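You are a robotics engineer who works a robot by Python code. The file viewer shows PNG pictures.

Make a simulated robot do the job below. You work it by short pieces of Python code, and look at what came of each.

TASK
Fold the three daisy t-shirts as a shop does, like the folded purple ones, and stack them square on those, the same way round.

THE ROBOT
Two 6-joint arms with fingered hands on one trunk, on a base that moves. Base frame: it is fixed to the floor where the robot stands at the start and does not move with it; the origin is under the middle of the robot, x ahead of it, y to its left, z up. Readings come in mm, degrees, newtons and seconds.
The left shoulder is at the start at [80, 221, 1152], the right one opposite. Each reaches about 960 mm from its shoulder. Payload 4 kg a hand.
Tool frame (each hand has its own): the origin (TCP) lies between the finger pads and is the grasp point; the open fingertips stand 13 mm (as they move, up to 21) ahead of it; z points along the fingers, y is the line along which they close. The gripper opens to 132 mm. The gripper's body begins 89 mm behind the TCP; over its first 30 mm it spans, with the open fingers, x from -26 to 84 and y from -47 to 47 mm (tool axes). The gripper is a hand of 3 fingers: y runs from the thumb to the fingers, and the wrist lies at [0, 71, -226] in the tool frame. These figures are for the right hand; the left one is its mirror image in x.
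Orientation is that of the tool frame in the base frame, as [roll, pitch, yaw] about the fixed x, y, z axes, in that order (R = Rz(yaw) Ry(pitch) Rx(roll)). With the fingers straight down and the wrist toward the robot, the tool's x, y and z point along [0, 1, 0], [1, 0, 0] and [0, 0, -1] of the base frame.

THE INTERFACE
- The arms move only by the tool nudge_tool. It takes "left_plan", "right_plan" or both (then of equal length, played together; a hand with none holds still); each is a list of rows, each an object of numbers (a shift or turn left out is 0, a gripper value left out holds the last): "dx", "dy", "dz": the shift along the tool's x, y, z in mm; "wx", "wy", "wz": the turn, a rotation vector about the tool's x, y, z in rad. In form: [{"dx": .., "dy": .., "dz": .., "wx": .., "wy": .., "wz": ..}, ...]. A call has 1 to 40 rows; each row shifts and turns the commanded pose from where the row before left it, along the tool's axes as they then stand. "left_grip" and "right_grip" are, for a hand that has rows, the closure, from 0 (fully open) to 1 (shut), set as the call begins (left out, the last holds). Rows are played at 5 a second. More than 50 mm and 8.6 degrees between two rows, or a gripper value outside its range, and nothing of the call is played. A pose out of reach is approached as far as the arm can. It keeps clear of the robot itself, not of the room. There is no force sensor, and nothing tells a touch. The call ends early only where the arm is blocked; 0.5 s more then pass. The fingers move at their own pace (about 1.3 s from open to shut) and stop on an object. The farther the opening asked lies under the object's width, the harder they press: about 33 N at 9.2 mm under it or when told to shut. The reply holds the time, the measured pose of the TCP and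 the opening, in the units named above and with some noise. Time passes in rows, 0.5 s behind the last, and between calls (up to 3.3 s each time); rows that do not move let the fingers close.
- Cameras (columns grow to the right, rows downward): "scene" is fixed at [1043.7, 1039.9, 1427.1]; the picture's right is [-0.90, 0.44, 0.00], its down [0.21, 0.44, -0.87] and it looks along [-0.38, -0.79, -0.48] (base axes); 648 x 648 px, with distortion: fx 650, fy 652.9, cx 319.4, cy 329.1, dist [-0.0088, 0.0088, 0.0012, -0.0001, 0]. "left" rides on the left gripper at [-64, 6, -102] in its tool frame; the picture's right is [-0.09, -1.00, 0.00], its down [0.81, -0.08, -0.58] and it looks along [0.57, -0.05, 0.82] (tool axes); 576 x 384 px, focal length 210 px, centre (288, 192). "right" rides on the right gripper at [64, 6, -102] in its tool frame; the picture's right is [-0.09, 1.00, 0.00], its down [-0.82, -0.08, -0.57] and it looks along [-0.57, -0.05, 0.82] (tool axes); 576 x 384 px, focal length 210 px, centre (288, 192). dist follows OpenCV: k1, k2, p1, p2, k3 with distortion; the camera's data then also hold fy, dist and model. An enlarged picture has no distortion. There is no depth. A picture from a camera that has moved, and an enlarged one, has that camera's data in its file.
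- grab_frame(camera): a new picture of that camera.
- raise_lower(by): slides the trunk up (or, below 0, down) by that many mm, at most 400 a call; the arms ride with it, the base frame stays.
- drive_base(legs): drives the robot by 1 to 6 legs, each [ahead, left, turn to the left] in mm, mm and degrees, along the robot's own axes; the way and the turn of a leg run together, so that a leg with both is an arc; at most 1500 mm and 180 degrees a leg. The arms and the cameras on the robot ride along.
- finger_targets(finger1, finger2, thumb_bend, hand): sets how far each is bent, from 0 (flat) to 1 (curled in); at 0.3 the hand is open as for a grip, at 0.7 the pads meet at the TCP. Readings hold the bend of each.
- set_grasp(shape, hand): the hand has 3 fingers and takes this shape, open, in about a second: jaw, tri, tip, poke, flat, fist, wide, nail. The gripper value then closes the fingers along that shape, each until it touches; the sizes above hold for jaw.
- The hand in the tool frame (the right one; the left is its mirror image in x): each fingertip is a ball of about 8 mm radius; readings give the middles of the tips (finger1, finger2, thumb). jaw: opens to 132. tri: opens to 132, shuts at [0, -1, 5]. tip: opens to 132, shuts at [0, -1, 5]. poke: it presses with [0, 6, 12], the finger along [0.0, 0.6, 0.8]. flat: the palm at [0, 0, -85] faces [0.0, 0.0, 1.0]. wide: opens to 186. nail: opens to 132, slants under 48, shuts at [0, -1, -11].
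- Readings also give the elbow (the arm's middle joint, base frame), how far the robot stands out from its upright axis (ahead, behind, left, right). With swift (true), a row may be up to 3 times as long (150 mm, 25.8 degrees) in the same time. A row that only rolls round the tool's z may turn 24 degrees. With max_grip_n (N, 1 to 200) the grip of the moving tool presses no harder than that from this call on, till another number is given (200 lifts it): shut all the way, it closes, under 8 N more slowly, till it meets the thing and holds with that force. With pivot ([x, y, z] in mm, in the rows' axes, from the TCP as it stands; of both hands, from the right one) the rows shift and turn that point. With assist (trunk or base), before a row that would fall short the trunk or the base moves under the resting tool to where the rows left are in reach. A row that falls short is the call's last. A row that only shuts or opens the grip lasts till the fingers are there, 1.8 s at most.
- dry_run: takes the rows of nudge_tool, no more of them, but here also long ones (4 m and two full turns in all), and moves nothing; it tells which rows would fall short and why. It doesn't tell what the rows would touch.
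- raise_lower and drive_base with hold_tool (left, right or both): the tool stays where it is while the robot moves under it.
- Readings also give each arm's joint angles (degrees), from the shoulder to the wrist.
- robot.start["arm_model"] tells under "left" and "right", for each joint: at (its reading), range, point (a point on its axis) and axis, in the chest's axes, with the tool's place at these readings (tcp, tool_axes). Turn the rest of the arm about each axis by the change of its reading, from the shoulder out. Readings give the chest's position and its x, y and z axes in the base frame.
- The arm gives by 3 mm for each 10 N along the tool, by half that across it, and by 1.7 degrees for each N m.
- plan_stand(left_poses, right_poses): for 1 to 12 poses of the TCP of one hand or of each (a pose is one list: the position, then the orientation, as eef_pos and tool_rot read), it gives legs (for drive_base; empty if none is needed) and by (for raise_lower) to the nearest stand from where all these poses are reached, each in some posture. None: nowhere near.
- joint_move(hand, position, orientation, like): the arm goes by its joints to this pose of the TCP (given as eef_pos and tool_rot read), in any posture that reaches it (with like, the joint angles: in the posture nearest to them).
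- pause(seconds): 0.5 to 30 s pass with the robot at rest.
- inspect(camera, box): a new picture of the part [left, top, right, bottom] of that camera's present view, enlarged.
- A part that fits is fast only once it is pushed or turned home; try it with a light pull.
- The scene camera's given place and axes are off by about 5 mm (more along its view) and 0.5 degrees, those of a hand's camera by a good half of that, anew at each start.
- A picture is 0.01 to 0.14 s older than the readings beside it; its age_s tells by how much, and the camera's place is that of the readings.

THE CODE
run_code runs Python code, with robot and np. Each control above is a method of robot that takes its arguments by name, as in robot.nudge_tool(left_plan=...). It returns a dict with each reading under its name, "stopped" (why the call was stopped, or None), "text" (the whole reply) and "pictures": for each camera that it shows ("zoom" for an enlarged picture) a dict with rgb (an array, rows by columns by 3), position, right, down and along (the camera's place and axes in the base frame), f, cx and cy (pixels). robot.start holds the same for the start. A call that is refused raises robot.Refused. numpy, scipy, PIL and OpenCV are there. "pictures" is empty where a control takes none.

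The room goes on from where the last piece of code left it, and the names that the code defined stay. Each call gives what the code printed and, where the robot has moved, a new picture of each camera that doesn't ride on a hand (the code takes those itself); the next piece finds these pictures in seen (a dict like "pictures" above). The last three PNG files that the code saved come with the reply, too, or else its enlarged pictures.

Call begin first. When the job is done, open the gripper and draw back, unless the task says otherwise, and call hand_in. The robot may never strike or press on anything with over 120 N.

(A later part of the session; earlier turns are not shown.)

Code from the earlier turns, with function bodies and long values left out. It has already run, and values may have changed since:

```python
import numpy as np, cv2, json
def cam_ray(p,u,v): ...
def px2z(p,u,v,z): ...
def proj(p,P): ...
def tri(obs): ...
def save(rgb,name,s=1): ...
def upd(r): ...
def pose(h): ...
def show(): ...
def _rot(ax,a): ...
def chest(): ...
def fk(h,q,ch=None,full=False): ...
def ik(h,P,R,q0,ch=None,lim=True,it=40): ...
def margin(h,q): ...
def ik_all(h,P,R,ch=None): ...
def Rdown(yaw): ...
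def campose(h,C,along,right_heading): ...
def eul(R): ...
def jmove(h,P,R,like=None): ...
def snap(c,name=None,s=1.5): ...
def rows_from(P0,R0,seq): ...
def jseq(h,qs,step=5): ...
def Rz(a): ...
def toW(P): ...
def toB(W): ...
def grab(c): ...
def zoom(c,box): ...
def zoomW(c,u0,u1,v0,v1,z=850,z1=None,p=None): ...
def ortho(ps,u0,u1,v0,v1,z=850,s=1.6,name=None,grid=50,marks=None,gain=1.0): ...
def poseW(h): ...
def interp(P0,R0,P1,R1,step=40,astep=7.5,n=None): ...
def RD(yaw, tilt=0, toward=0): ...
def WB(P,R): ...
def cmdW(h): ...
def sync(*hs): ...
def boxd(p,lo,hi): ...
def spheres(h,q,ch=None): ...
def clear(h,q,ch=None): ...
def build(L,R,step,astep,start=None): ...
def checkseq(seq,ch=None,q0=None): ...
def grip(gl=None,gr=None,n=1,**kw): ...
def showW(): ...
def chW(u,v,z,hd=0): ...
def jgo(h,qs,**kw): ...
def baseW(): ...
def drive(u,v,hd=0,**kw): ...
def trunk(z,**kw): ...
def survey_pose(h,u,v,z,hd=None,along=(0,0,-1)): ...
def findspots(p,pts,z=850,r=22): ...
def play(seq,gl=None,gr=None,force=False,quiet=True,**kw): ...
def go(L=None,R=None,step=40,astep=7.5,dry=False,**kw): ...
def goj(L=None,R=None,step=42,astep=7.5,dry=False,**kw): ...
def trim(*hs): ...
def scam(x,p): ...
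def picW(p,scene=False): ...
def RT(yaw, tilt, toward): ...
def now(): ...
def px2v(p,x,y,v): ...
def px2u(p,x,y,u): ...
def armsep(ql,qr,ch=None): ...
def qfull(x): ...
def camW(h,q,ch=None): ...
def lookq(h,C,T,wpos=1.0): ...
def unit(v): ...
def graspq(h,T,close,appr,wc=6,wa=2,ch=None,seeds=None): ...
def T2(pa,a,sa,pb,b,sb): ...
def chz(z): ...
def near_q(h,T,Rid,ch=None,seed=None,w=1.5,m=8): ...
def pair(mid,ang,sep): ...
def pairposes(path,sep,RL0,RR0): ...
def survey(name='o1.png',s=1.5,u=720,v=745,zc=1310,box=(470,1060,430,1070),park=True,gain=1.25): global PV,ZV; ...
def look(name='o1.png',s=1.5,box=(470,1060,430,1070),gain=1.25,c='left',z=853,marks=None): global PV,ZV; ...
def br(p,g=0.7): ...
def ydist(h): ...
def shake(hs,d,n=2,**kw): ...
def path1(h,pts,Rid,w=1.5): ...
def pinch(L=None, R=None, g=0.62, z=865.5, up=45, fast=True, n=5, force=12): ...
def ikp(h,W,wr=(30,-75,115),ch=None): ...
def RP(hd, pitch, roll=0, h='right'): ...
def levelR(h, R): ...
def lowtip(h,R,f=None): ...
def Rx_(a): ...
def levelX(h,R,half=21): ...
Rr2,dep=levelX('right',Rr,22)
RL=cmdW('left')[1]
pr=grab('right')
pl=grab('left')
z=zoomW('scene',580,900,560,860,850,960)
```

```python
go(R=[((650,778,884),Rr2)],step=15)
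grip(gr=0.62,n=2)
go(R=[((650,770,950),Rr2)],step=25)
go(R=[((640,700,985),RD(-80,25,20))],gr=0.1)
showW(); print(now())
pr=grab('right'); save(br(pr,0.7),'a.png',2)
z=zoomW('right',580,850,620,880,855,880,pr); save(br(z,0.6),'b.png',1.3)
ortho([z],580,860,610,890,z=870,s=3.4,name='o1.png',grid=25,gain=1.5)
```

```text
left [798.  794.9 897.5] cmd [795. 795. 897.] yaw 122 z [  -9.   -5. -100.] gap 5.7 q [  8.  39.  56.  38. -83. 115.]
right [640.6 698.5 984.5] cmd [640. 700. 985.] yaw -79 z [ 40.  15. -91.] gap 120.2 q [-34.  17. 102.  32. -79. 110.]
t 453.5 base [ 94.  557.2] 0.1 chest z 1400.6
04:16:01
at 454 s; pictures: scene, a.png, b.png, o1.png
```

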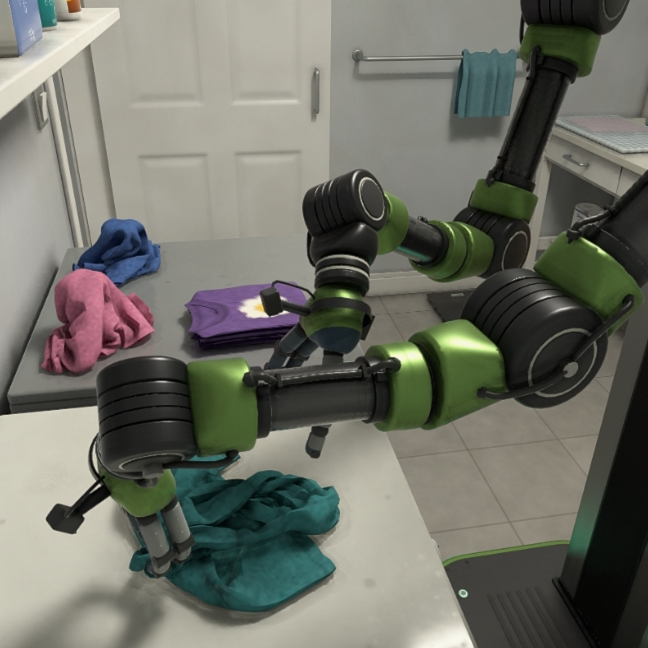

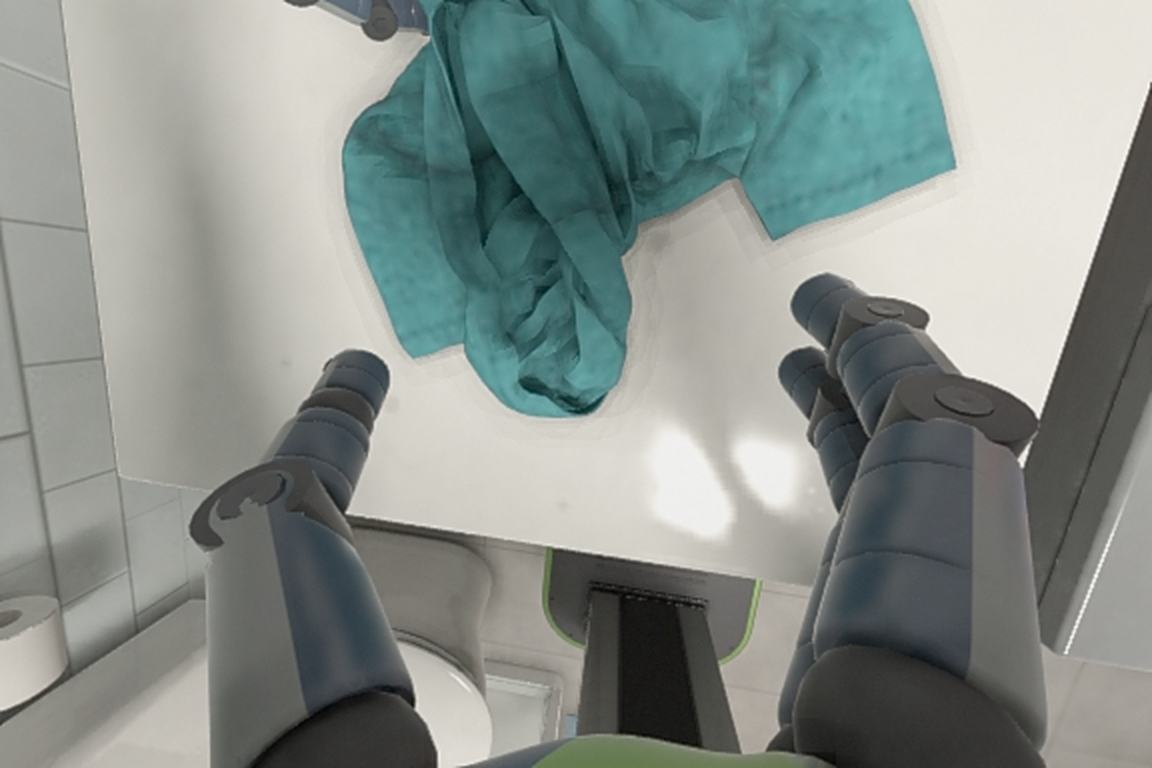

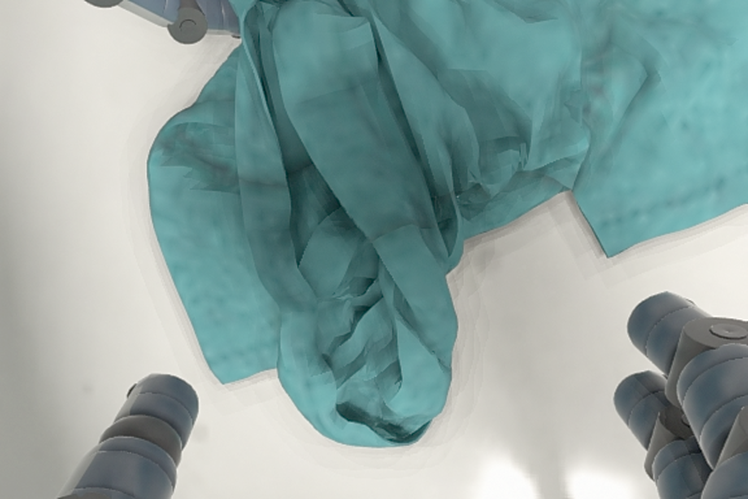

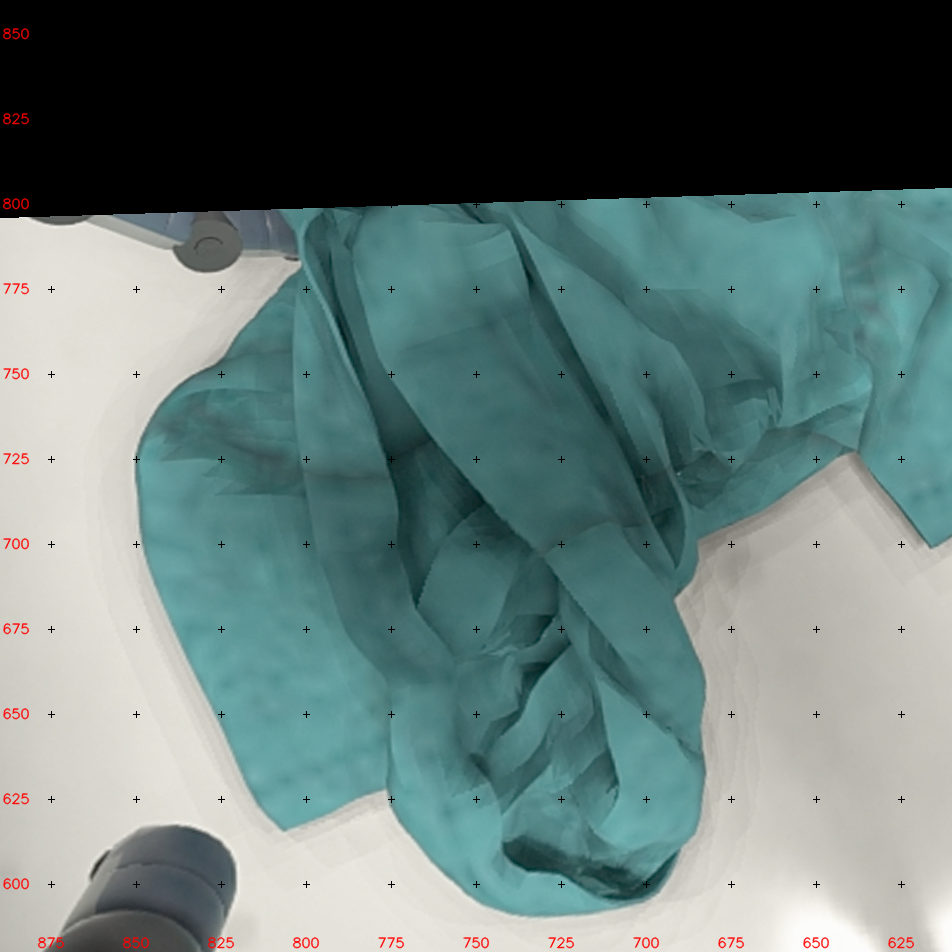

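```python
Rs=RD(-65,15,20)
go(R=[((700,752,925),Rs)],gr=1.0,max_grip_n=10)
go(R=[((705,757,876),Rs),((722,715,876),Rs),((732,682,878),Rs),((730,680,935),Rs)],step=20)
go(R=[((665,690,985),RD(-80,25,20))],gr=0.1)
showW(); print(now())
pr=grab('right'); save(br(pr,0.7),'a.png',2)
z=zoomW('right',580,850,620,880,855,880,pr)
ortho([z],580,860,610,890,z=870,s=3.4,name='o1.png',grid=25,gain=1.5)
```

```text
left [797.2 794.7 897.7] cmd [795. 795. 897.] yaw 122 z [  -9.   -5. -100.] gap 5.6 q [  8.  39.  56.  38. -83. 115.]
right [667.3 690.  986.1] cmd [665. 690. 985.] yaw -79 z [ 39.  14. -91.] gap 118.5 q [-31.  20.  98.  33. -80. 108.]
t 460.5 base [ 94.  557.2] 0.1 chest z 1400.6
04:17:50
at 461 s; pictures: scene, a.png, o1.png
```

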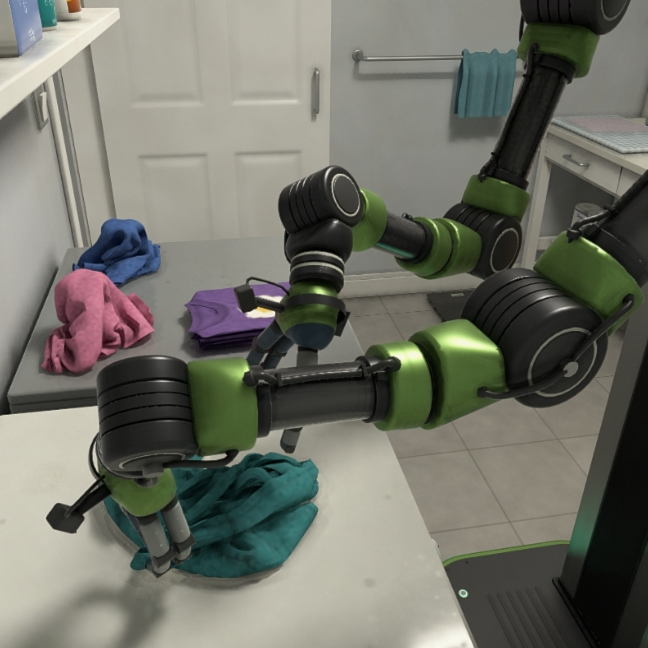

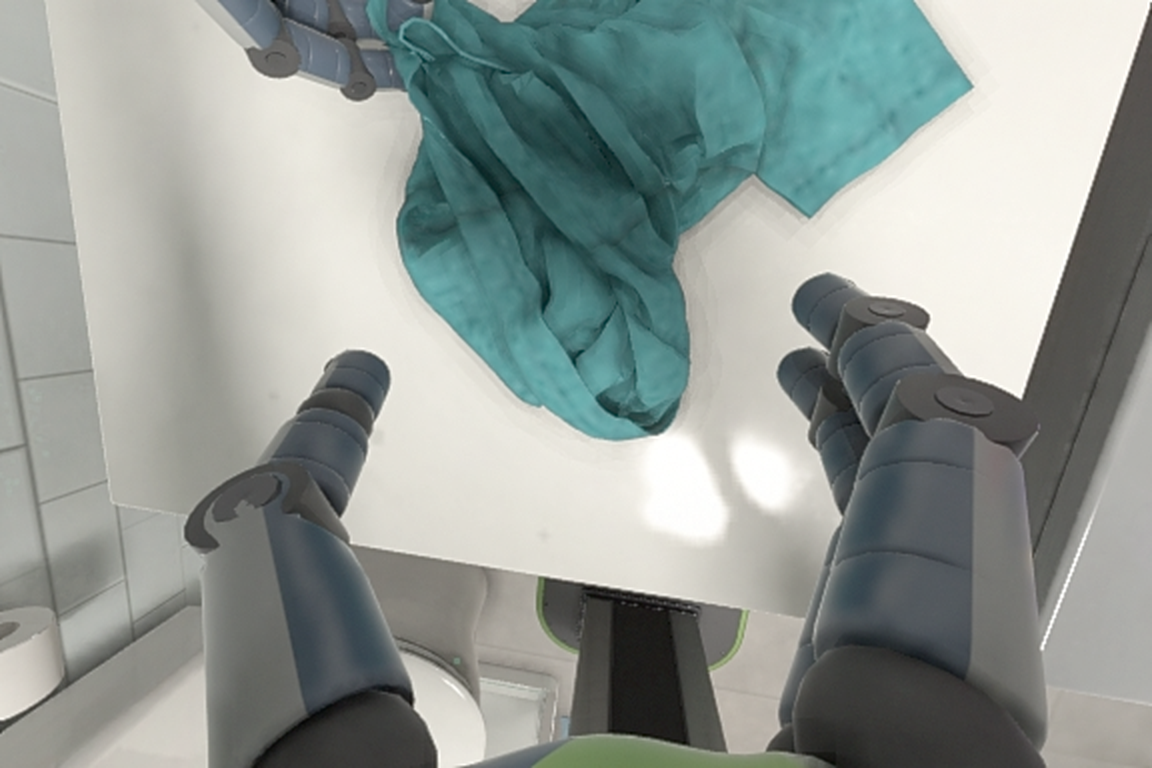

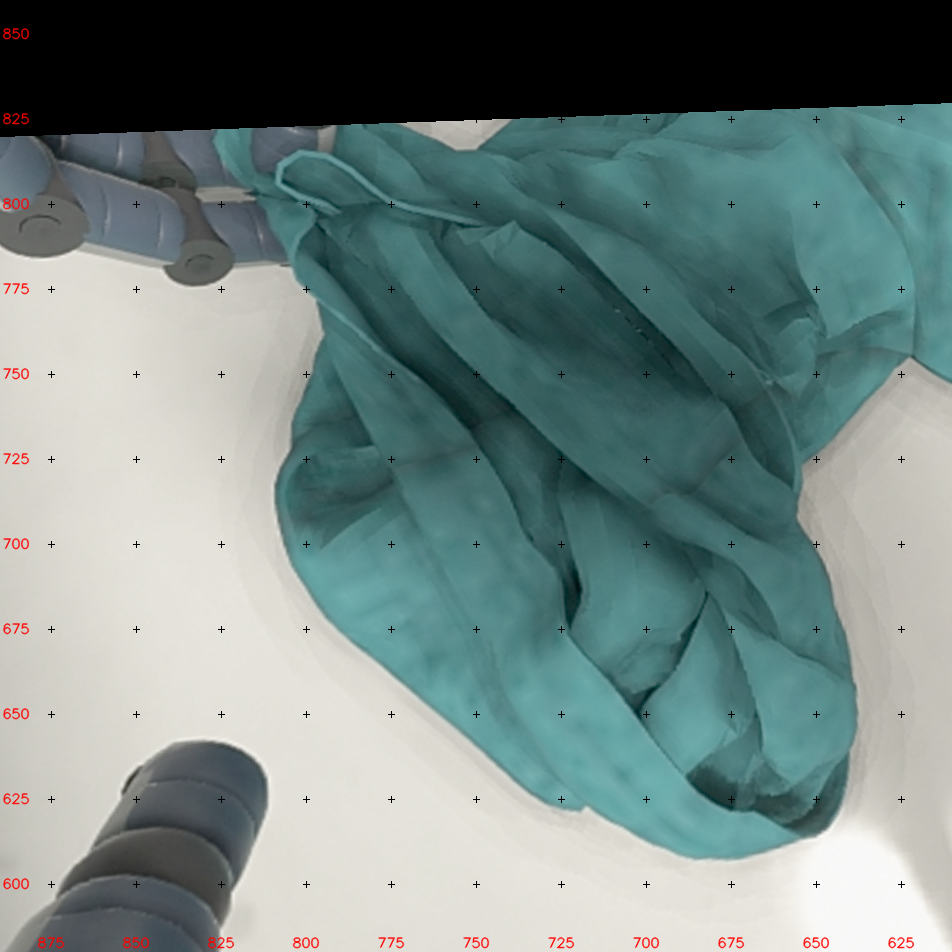

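```python
Rp=RD(-120,0,0)
go(R=[((686,703,925),Rp)],gr=0.78)
go(R=[((686,703,867.5),Rp)],step=18)
pr=grab('right'); save(br(pr,0.7),'a.png',2)
grip(gr=1.0,n=4,max_grip_n=20)
go(R=[((680,700,900),Rp),((665,690,975),Rp)],step=20)
showW(); print(ydist('right'),now())
pr=grab('right'); save(br(pr,0.7),'b.png',2)
z=zoomW('scene',580,900,560,860,850,1020); save(br(z,0.7),'c.png',1.3)
```

```text
left [796.9 794.2 897.7] cmd [795. 795. 897.] yaw 122 z [ -9.  -5. -99.] gap 5.3 q [  8.  39.  57.  38. -83. 116.]
right [666.7 689.2 974.5] cmd [665. 690. 975.] yaw -120 z [   0.    1. -100.] gap 0.2 q [-32.  28.  87.  18. -79. 155.]
t 468.1 base [ 94.  557.2] 0.1 chest z 1400.0
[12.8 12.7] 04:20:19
at 470 s; pictures: scene, a.png, b.png, c.png
```

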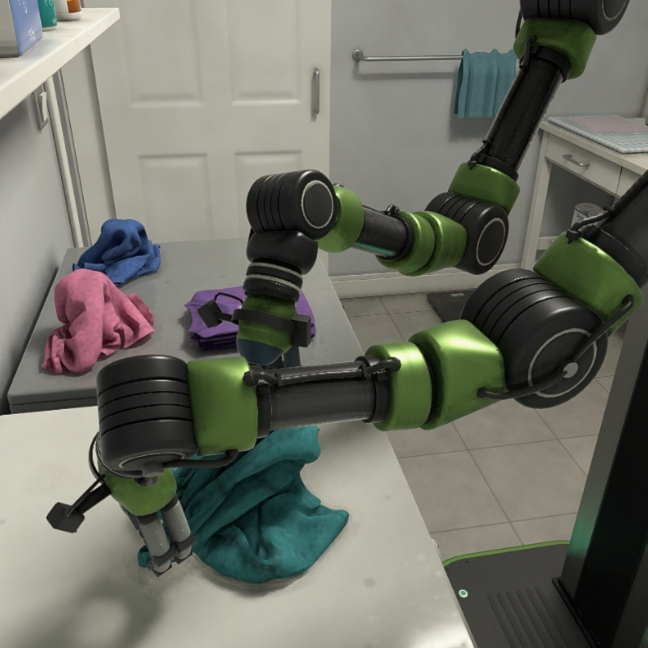

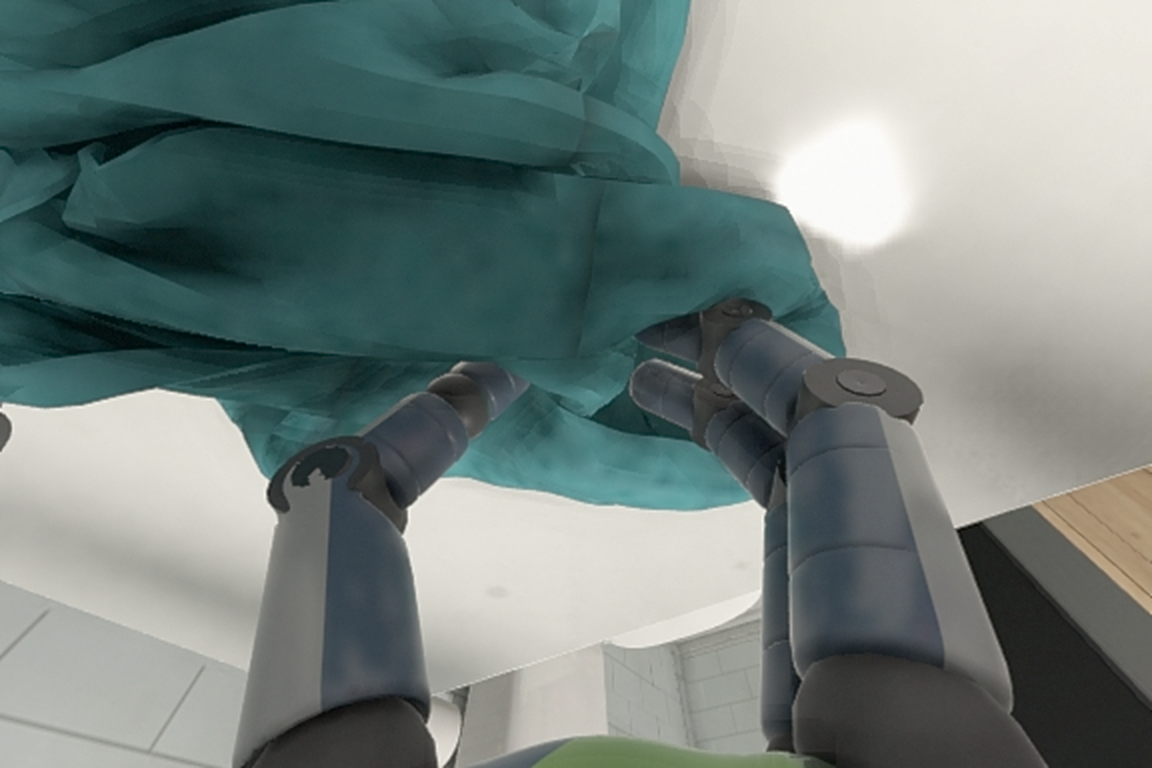

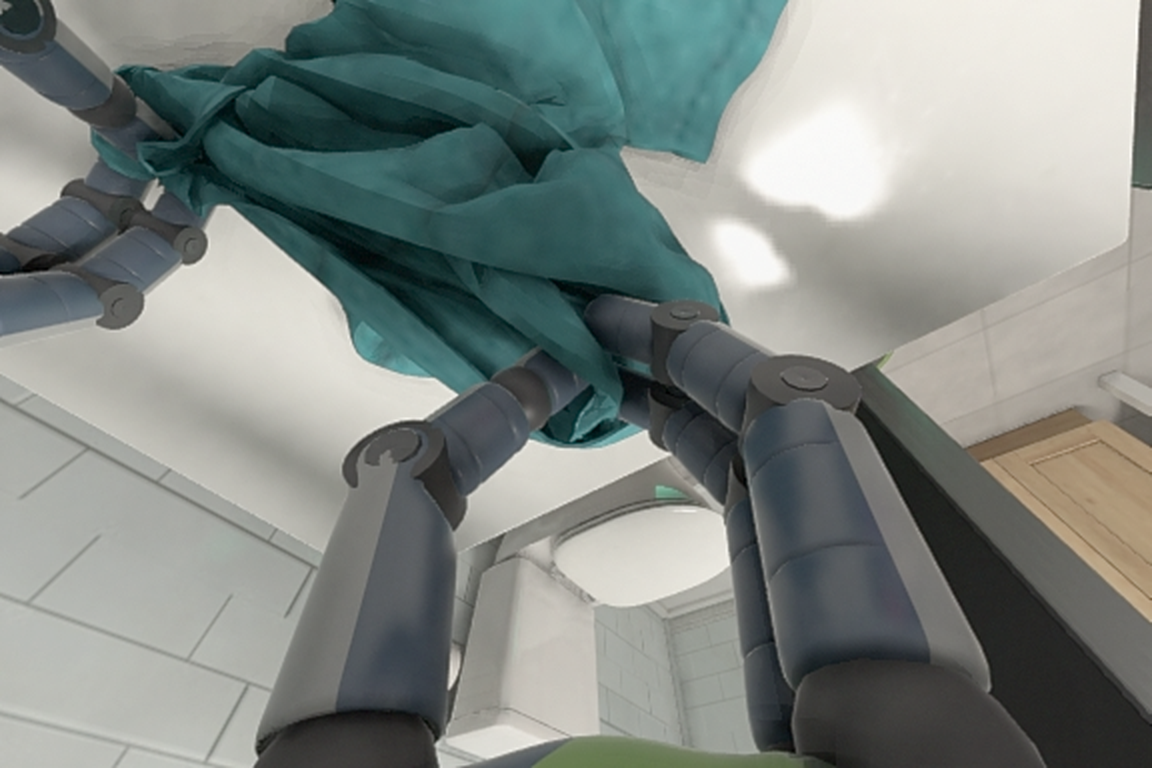

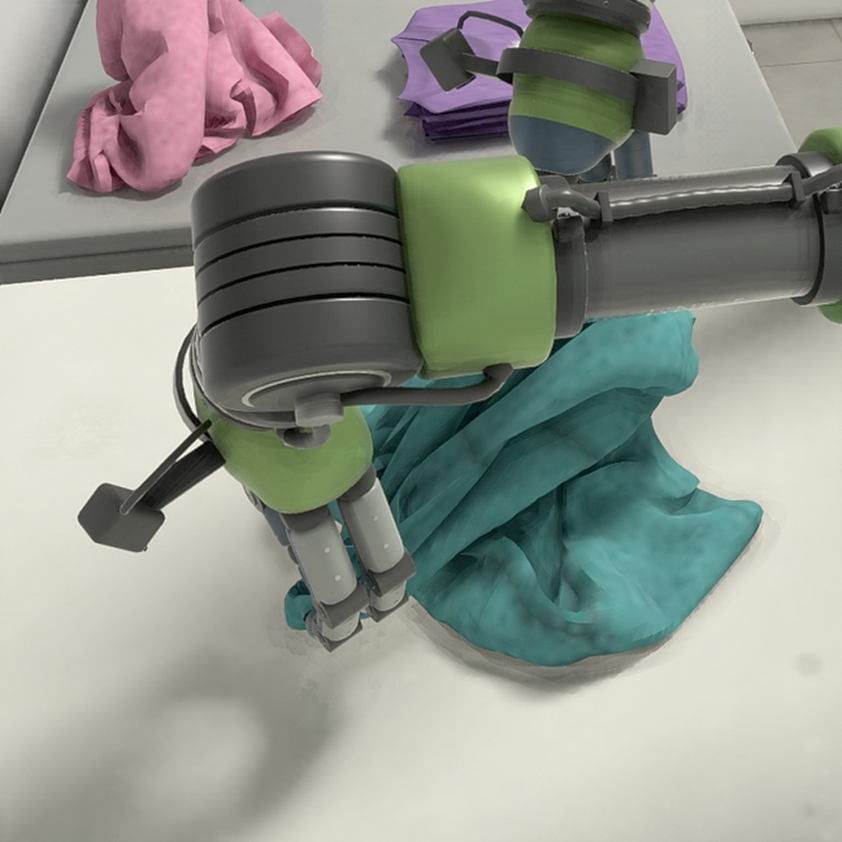

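```python
def sep(): return np.linalg.norm(poseW('left')[0]-poseW('right')[0])
def dev(h): return poseW(h)[0]-cmdW(h)[0]
go(R=[((660,685,1060),Rp)],step=20)
print(sep(),dev('right'),dev('left'),ydist('right'),now())
pr=grab('right'); save(br(pr,0.7),'b.png',2)
z=zoomW('scene',580,900,560,860,850,1080); save(br(z,0.7),'c.png',1.3)
```

```text
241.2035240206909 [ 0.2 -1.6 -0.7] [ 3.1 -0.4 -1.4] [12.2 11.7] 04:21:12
at 472 s; pictures: scene, b.png, c.png
```

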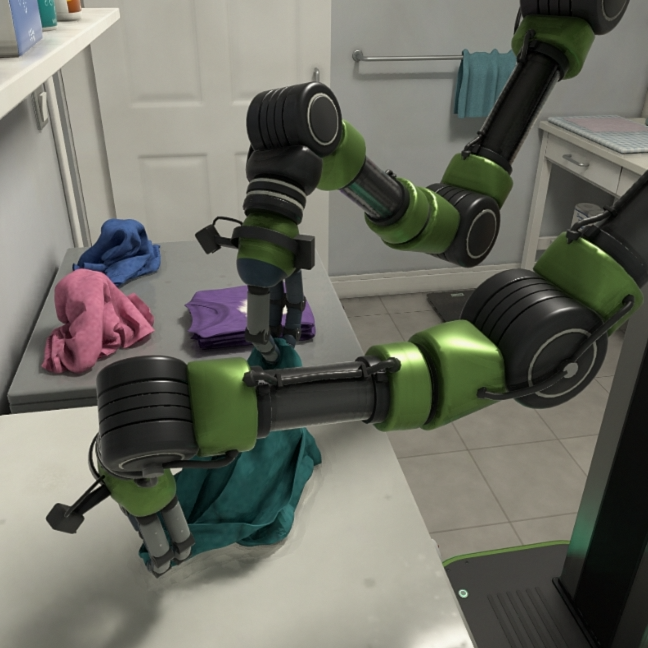

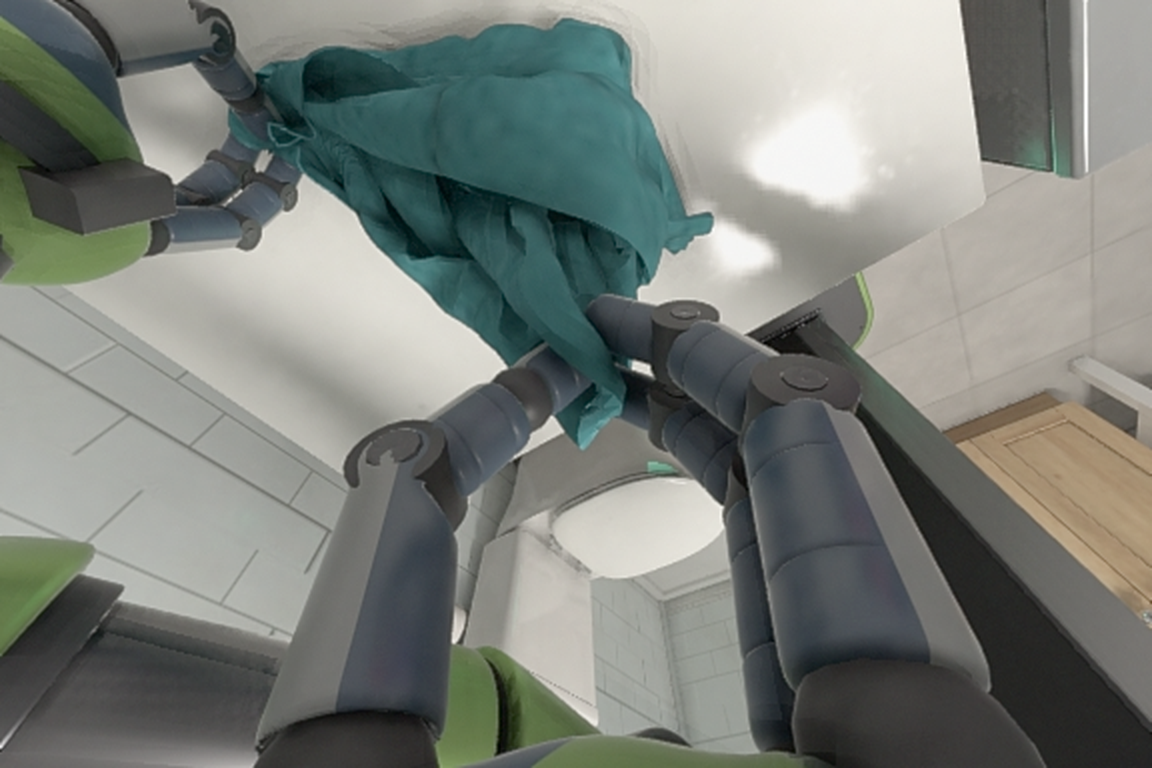

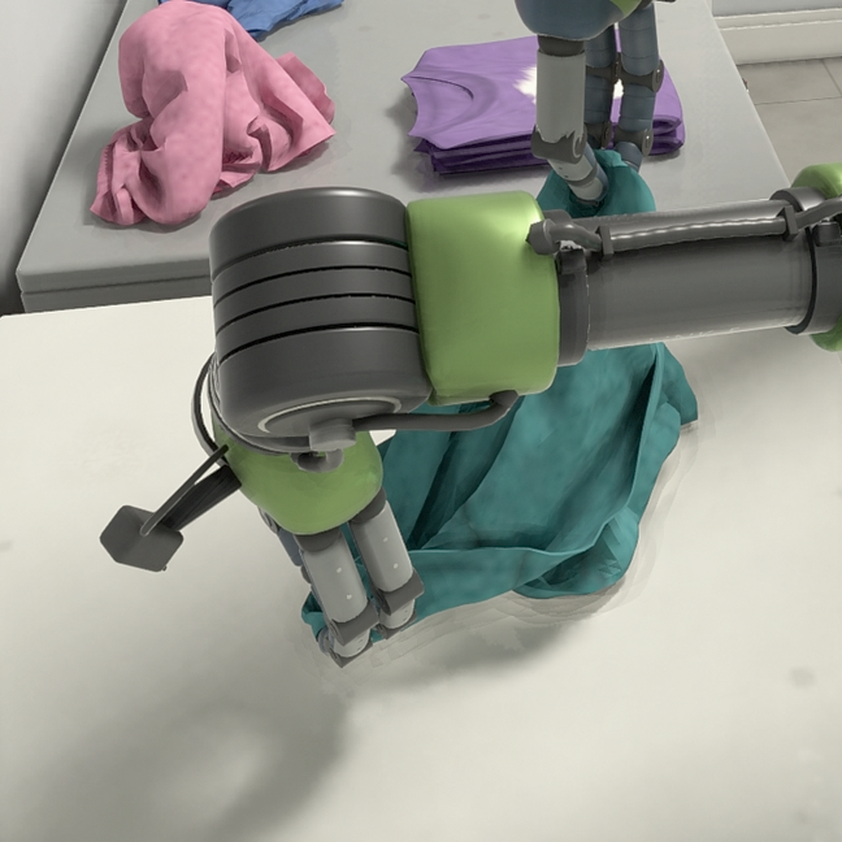

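```python
for zt in (1110,1145,1175,1205):
    go(R=[((660,685,zt),Rp)],step=20)
    d=dev('right')
    print(zt,sep(),d,dev('left'),ydist('right'),ydist('left'),now())
    if np.linalg.norm(d-np.array([0.5,-1.2,-0.5]))>3.5: break
pr=grab('right'); save(br(pr,0.7),'b.png',2)
pl=grab('left'); save(br(pl,0.7),'a.png',2)
z=zoomW('scene',580,900,560,860,850,1200); save(br(z,0.7),'c.png',1.3)
```

```text
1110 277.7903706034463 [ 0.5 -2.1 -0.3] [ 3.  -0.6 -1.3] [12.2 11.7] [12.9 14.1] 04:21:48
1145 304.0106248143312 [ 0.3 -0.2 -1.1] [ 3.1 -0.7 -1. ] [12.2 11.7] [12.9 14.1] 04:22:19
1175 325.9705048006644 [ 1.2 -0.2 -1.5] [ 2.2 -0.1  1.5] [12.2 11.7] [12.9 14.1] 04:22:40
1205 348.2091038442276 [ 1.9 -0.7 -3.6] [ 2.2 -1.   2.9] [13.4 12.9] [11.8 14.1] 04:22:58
at 479 s; pictures: scene, b.png, a.png, c.png
```

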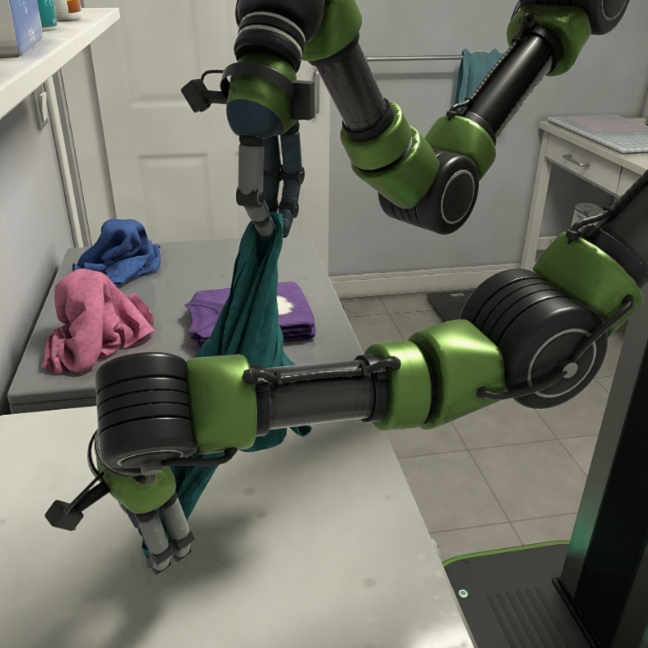

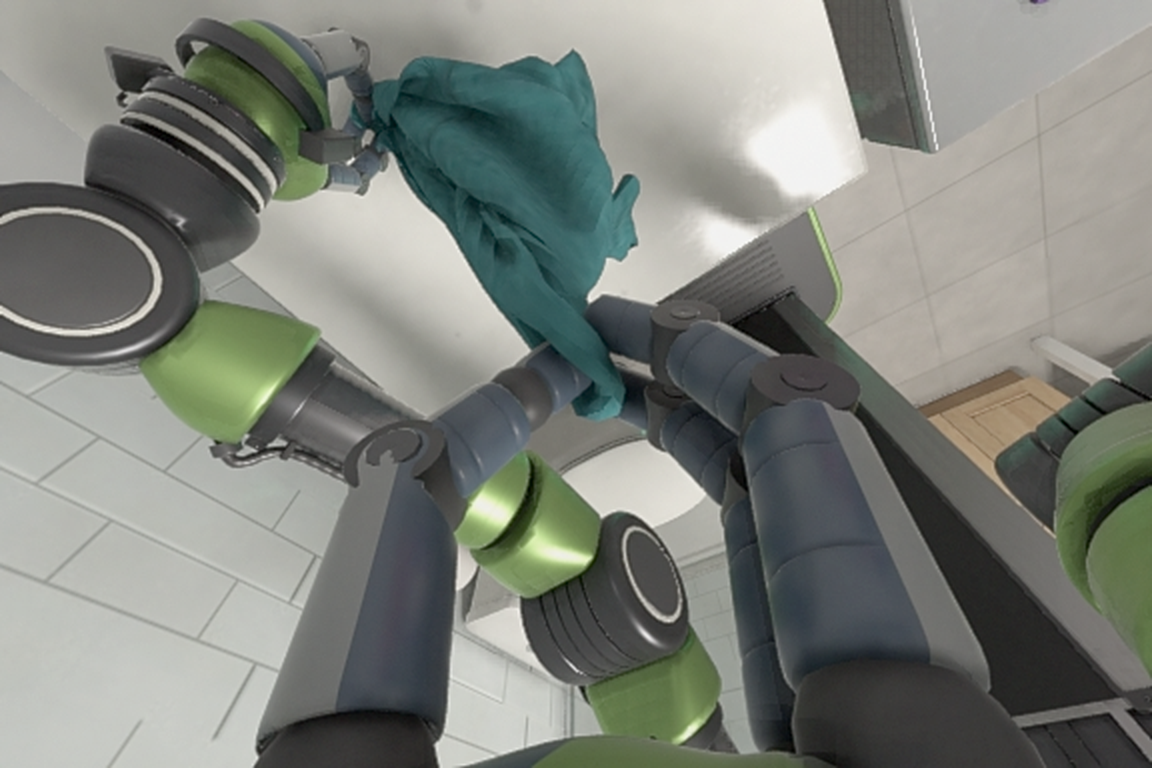

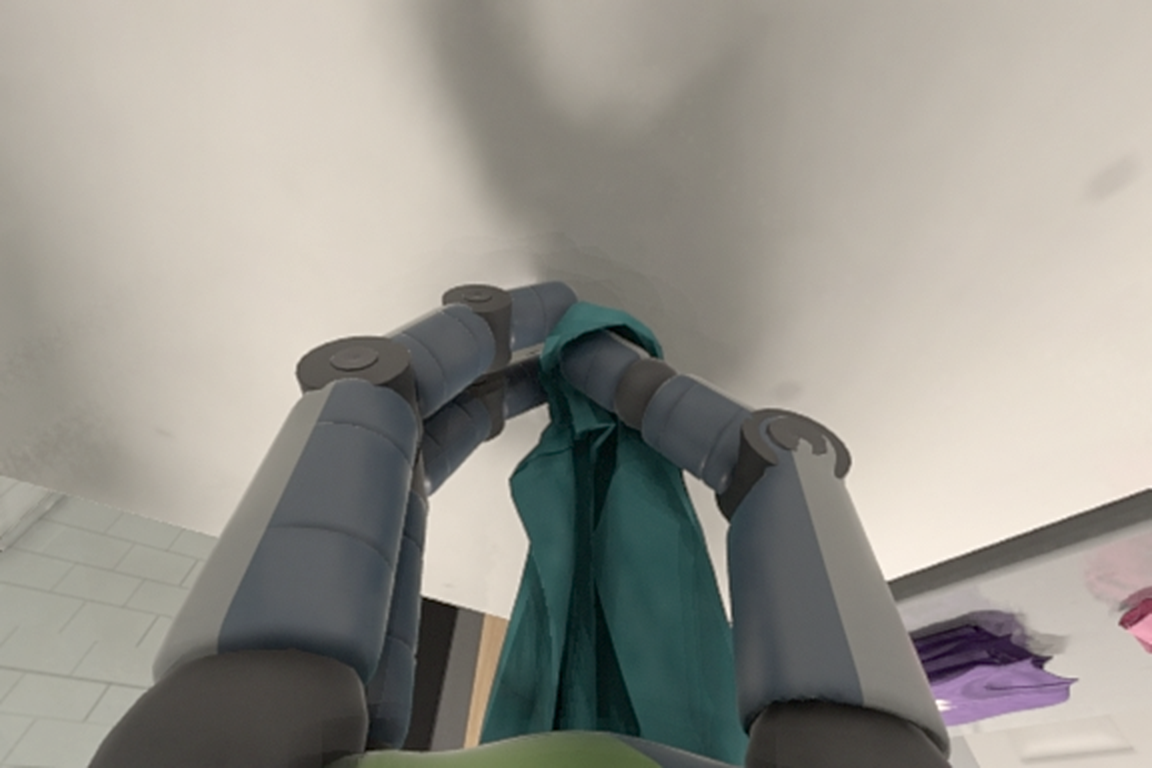

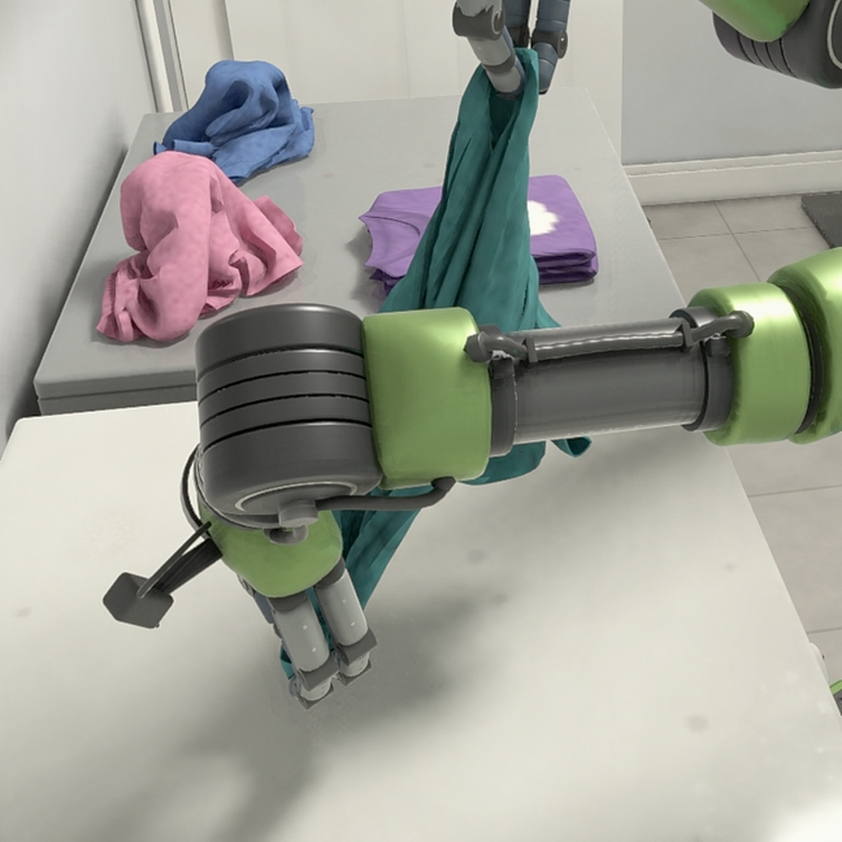

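```python
pathR=[((655,670,1160),Rp),((645,620,1070),Rp),((640,590,980),RD(-115,0,0)),((636,575,895),RD(-115,0,0))]
pathL=[((795,805,900),RL),((795,830,905),RL),((795,850,900),RL),((795,860,890),RL)]
print([round(float(np.linalg.norm(np.array(a[0])-np.array(b[0])))) for a,b in zip(pathR,pathL)])
go(L=pathL,R=pathR,step=30)
print(sep(),dev('right'),dev('left'),ydist('right'),ydist('left'),now())
pr=grab('right'); save(br(pr,0.7),'b.png',2)
pl=grab('left'); save(br(pl,0.7),'a.png',2)
z=zoomW('scene',580,850,540,900,850,930); save(br(z,0.7),'c.png',1.3)
```

```text
[325, 306, 313, 326]
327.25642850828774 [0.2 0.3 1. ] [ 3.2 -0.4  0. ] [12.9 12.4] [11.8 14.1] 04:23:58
at 482 s; pictures: scene, b.png, a.png, c.png
```

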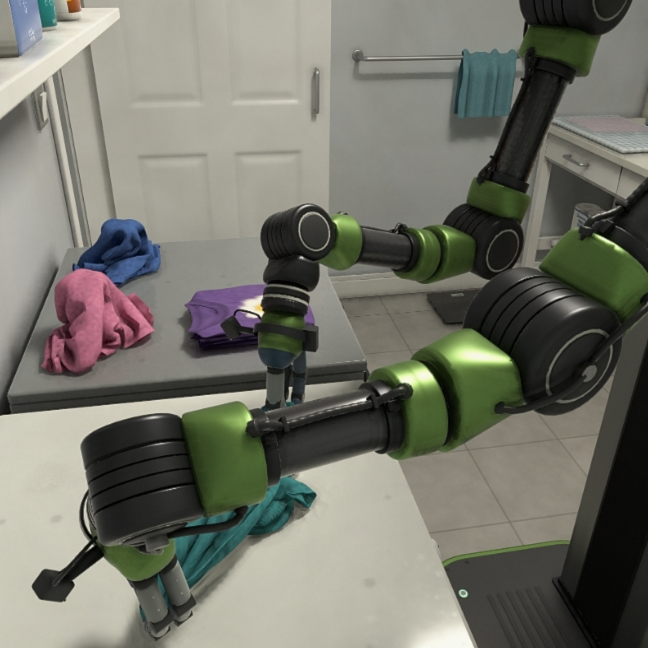

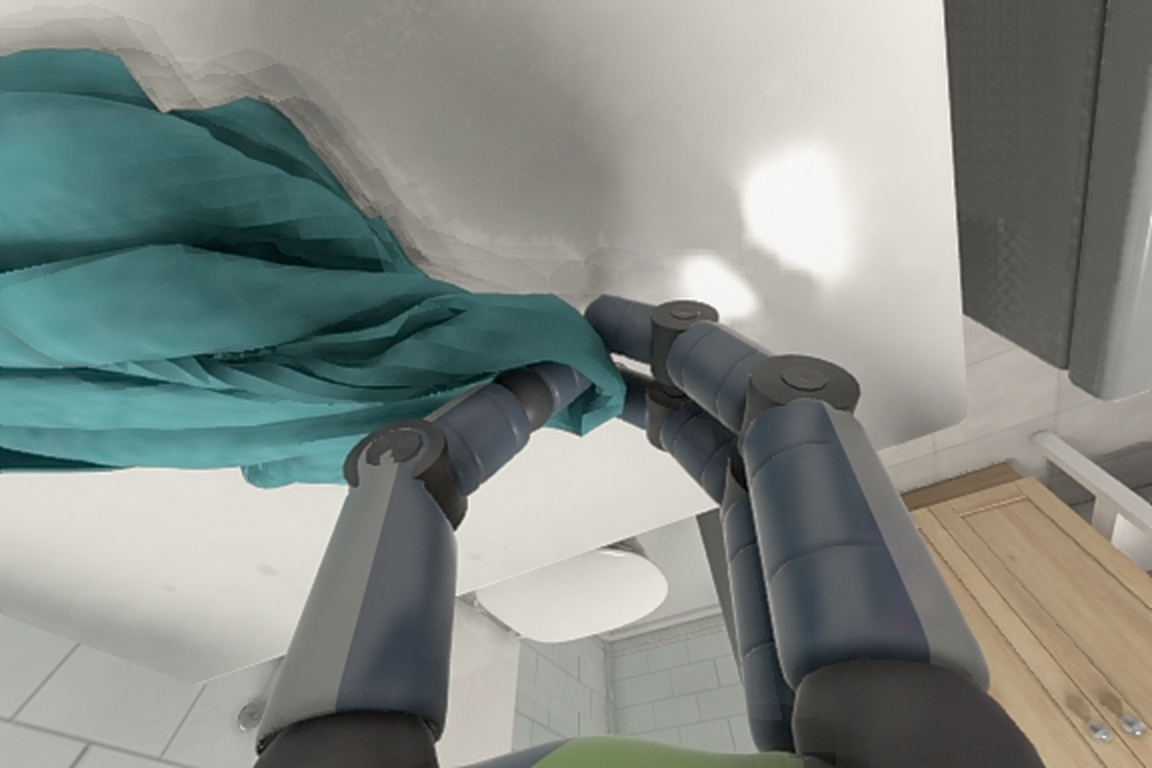

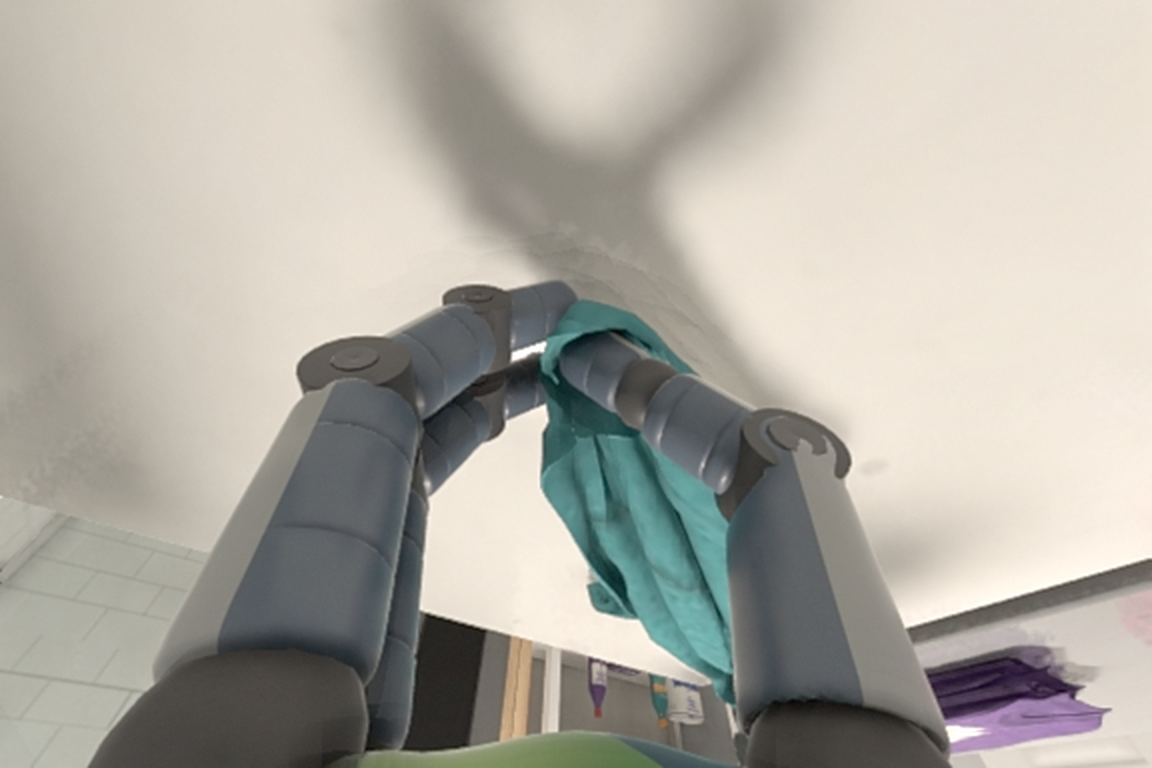

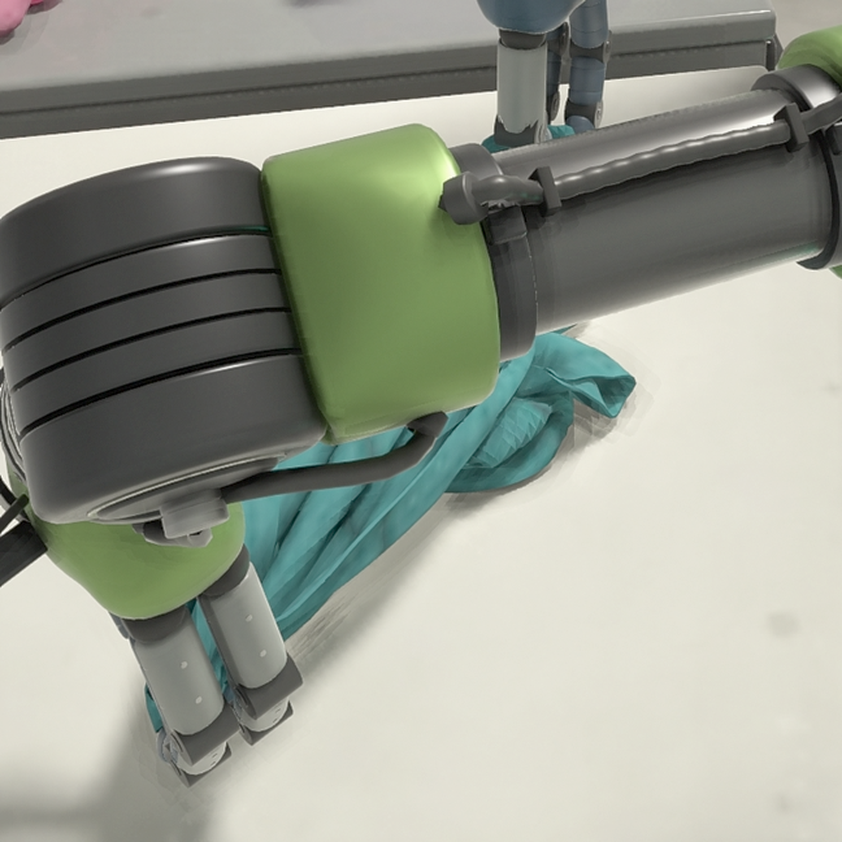

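```python
Rq=RD(-115,0,0)
go(R=[((636,575,880),Rq)],step=20)
grip(gr=0.65,n=2)
go(R=[((630,565,940),Rq)],step=25)
print(ydist('right'))
go(R=[((650,660,1000),RD(-85,25,25))],gr=0.1)
showW(); print(now())
pr=grab('right'); save(br(pr,0.7),'a.png',2)
z=zoomW('right',560,850,540,880,855,880,pr)
ortho([pr,z],560,860,530,880,z=870,s=3,name='o1.png',grid=25,gain=1.5)
```

```text
[63.2 63. ]
left [798.8 860.5 889.2] cmd [795. 860. 890.] yaw 122 z [  -8.   -5. -100.] gap 5.3 q [ 14.  42.  50.  40. -84. 108.]
right [ 649.1  658.3 1000.7] cmd [ 650.  660. 1000.] yaw -83 z [ 38.  18. -91.] gap 119.1 q [-28.  15. 106.  36. -81. 112.]
t 487.7 base [ 94.  557.2] 0.1 chest z 1398.9
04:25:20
at 488 s; pictures: scene, a.png, o1.png
```

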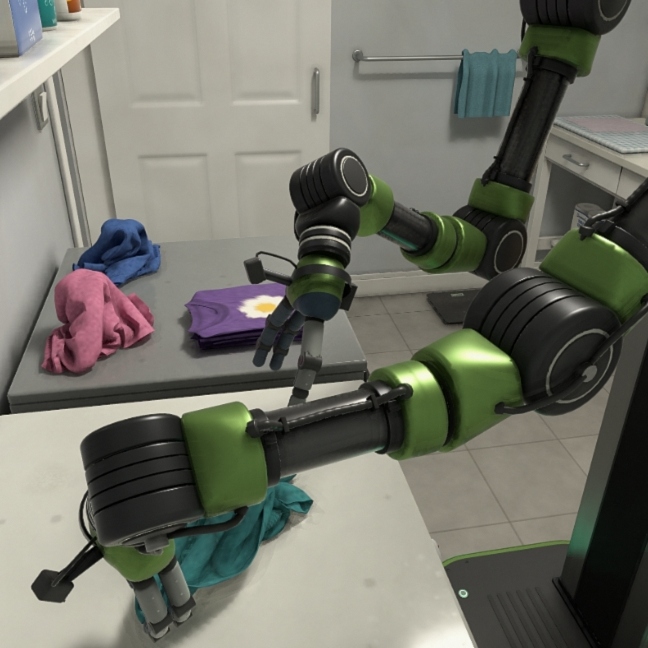

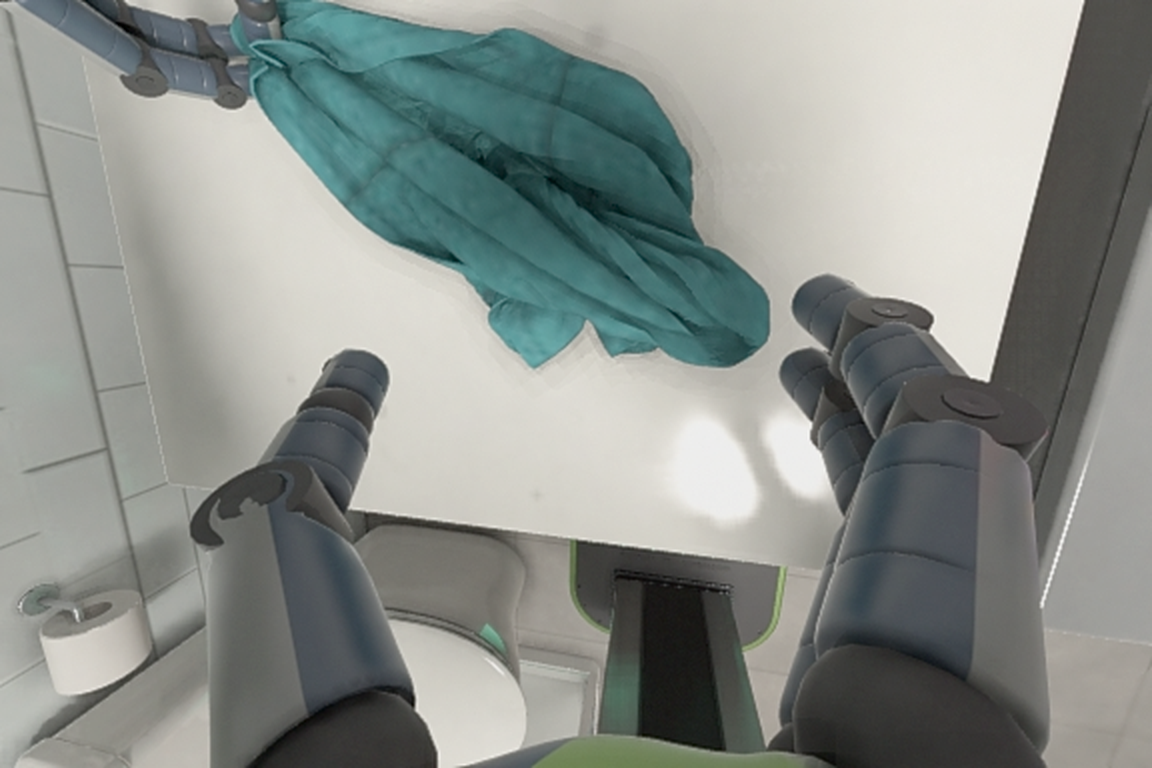

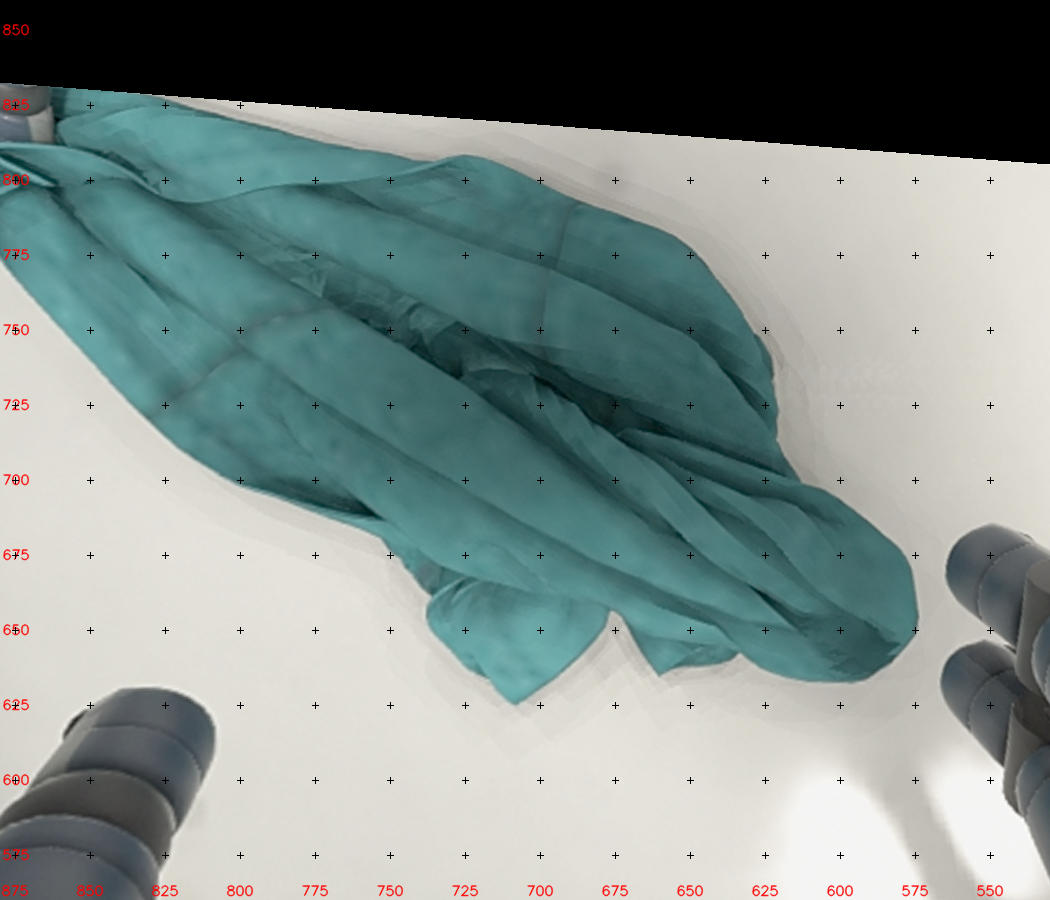

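```python
go(R=[((690,700,945),RD(-75,25,25))])
pr=grab('right'); 
z=zoomW('right',690,790,650,800,860,880,pr); save(br(z,0.6),'a.png',1.5)
ortho([pr,z],660,820,630,830,z=875,s=5,name='o1.png',grid=25,gain=1.7)
```

```text
at 489 s; pictures: scene, a.png, o1.png
```

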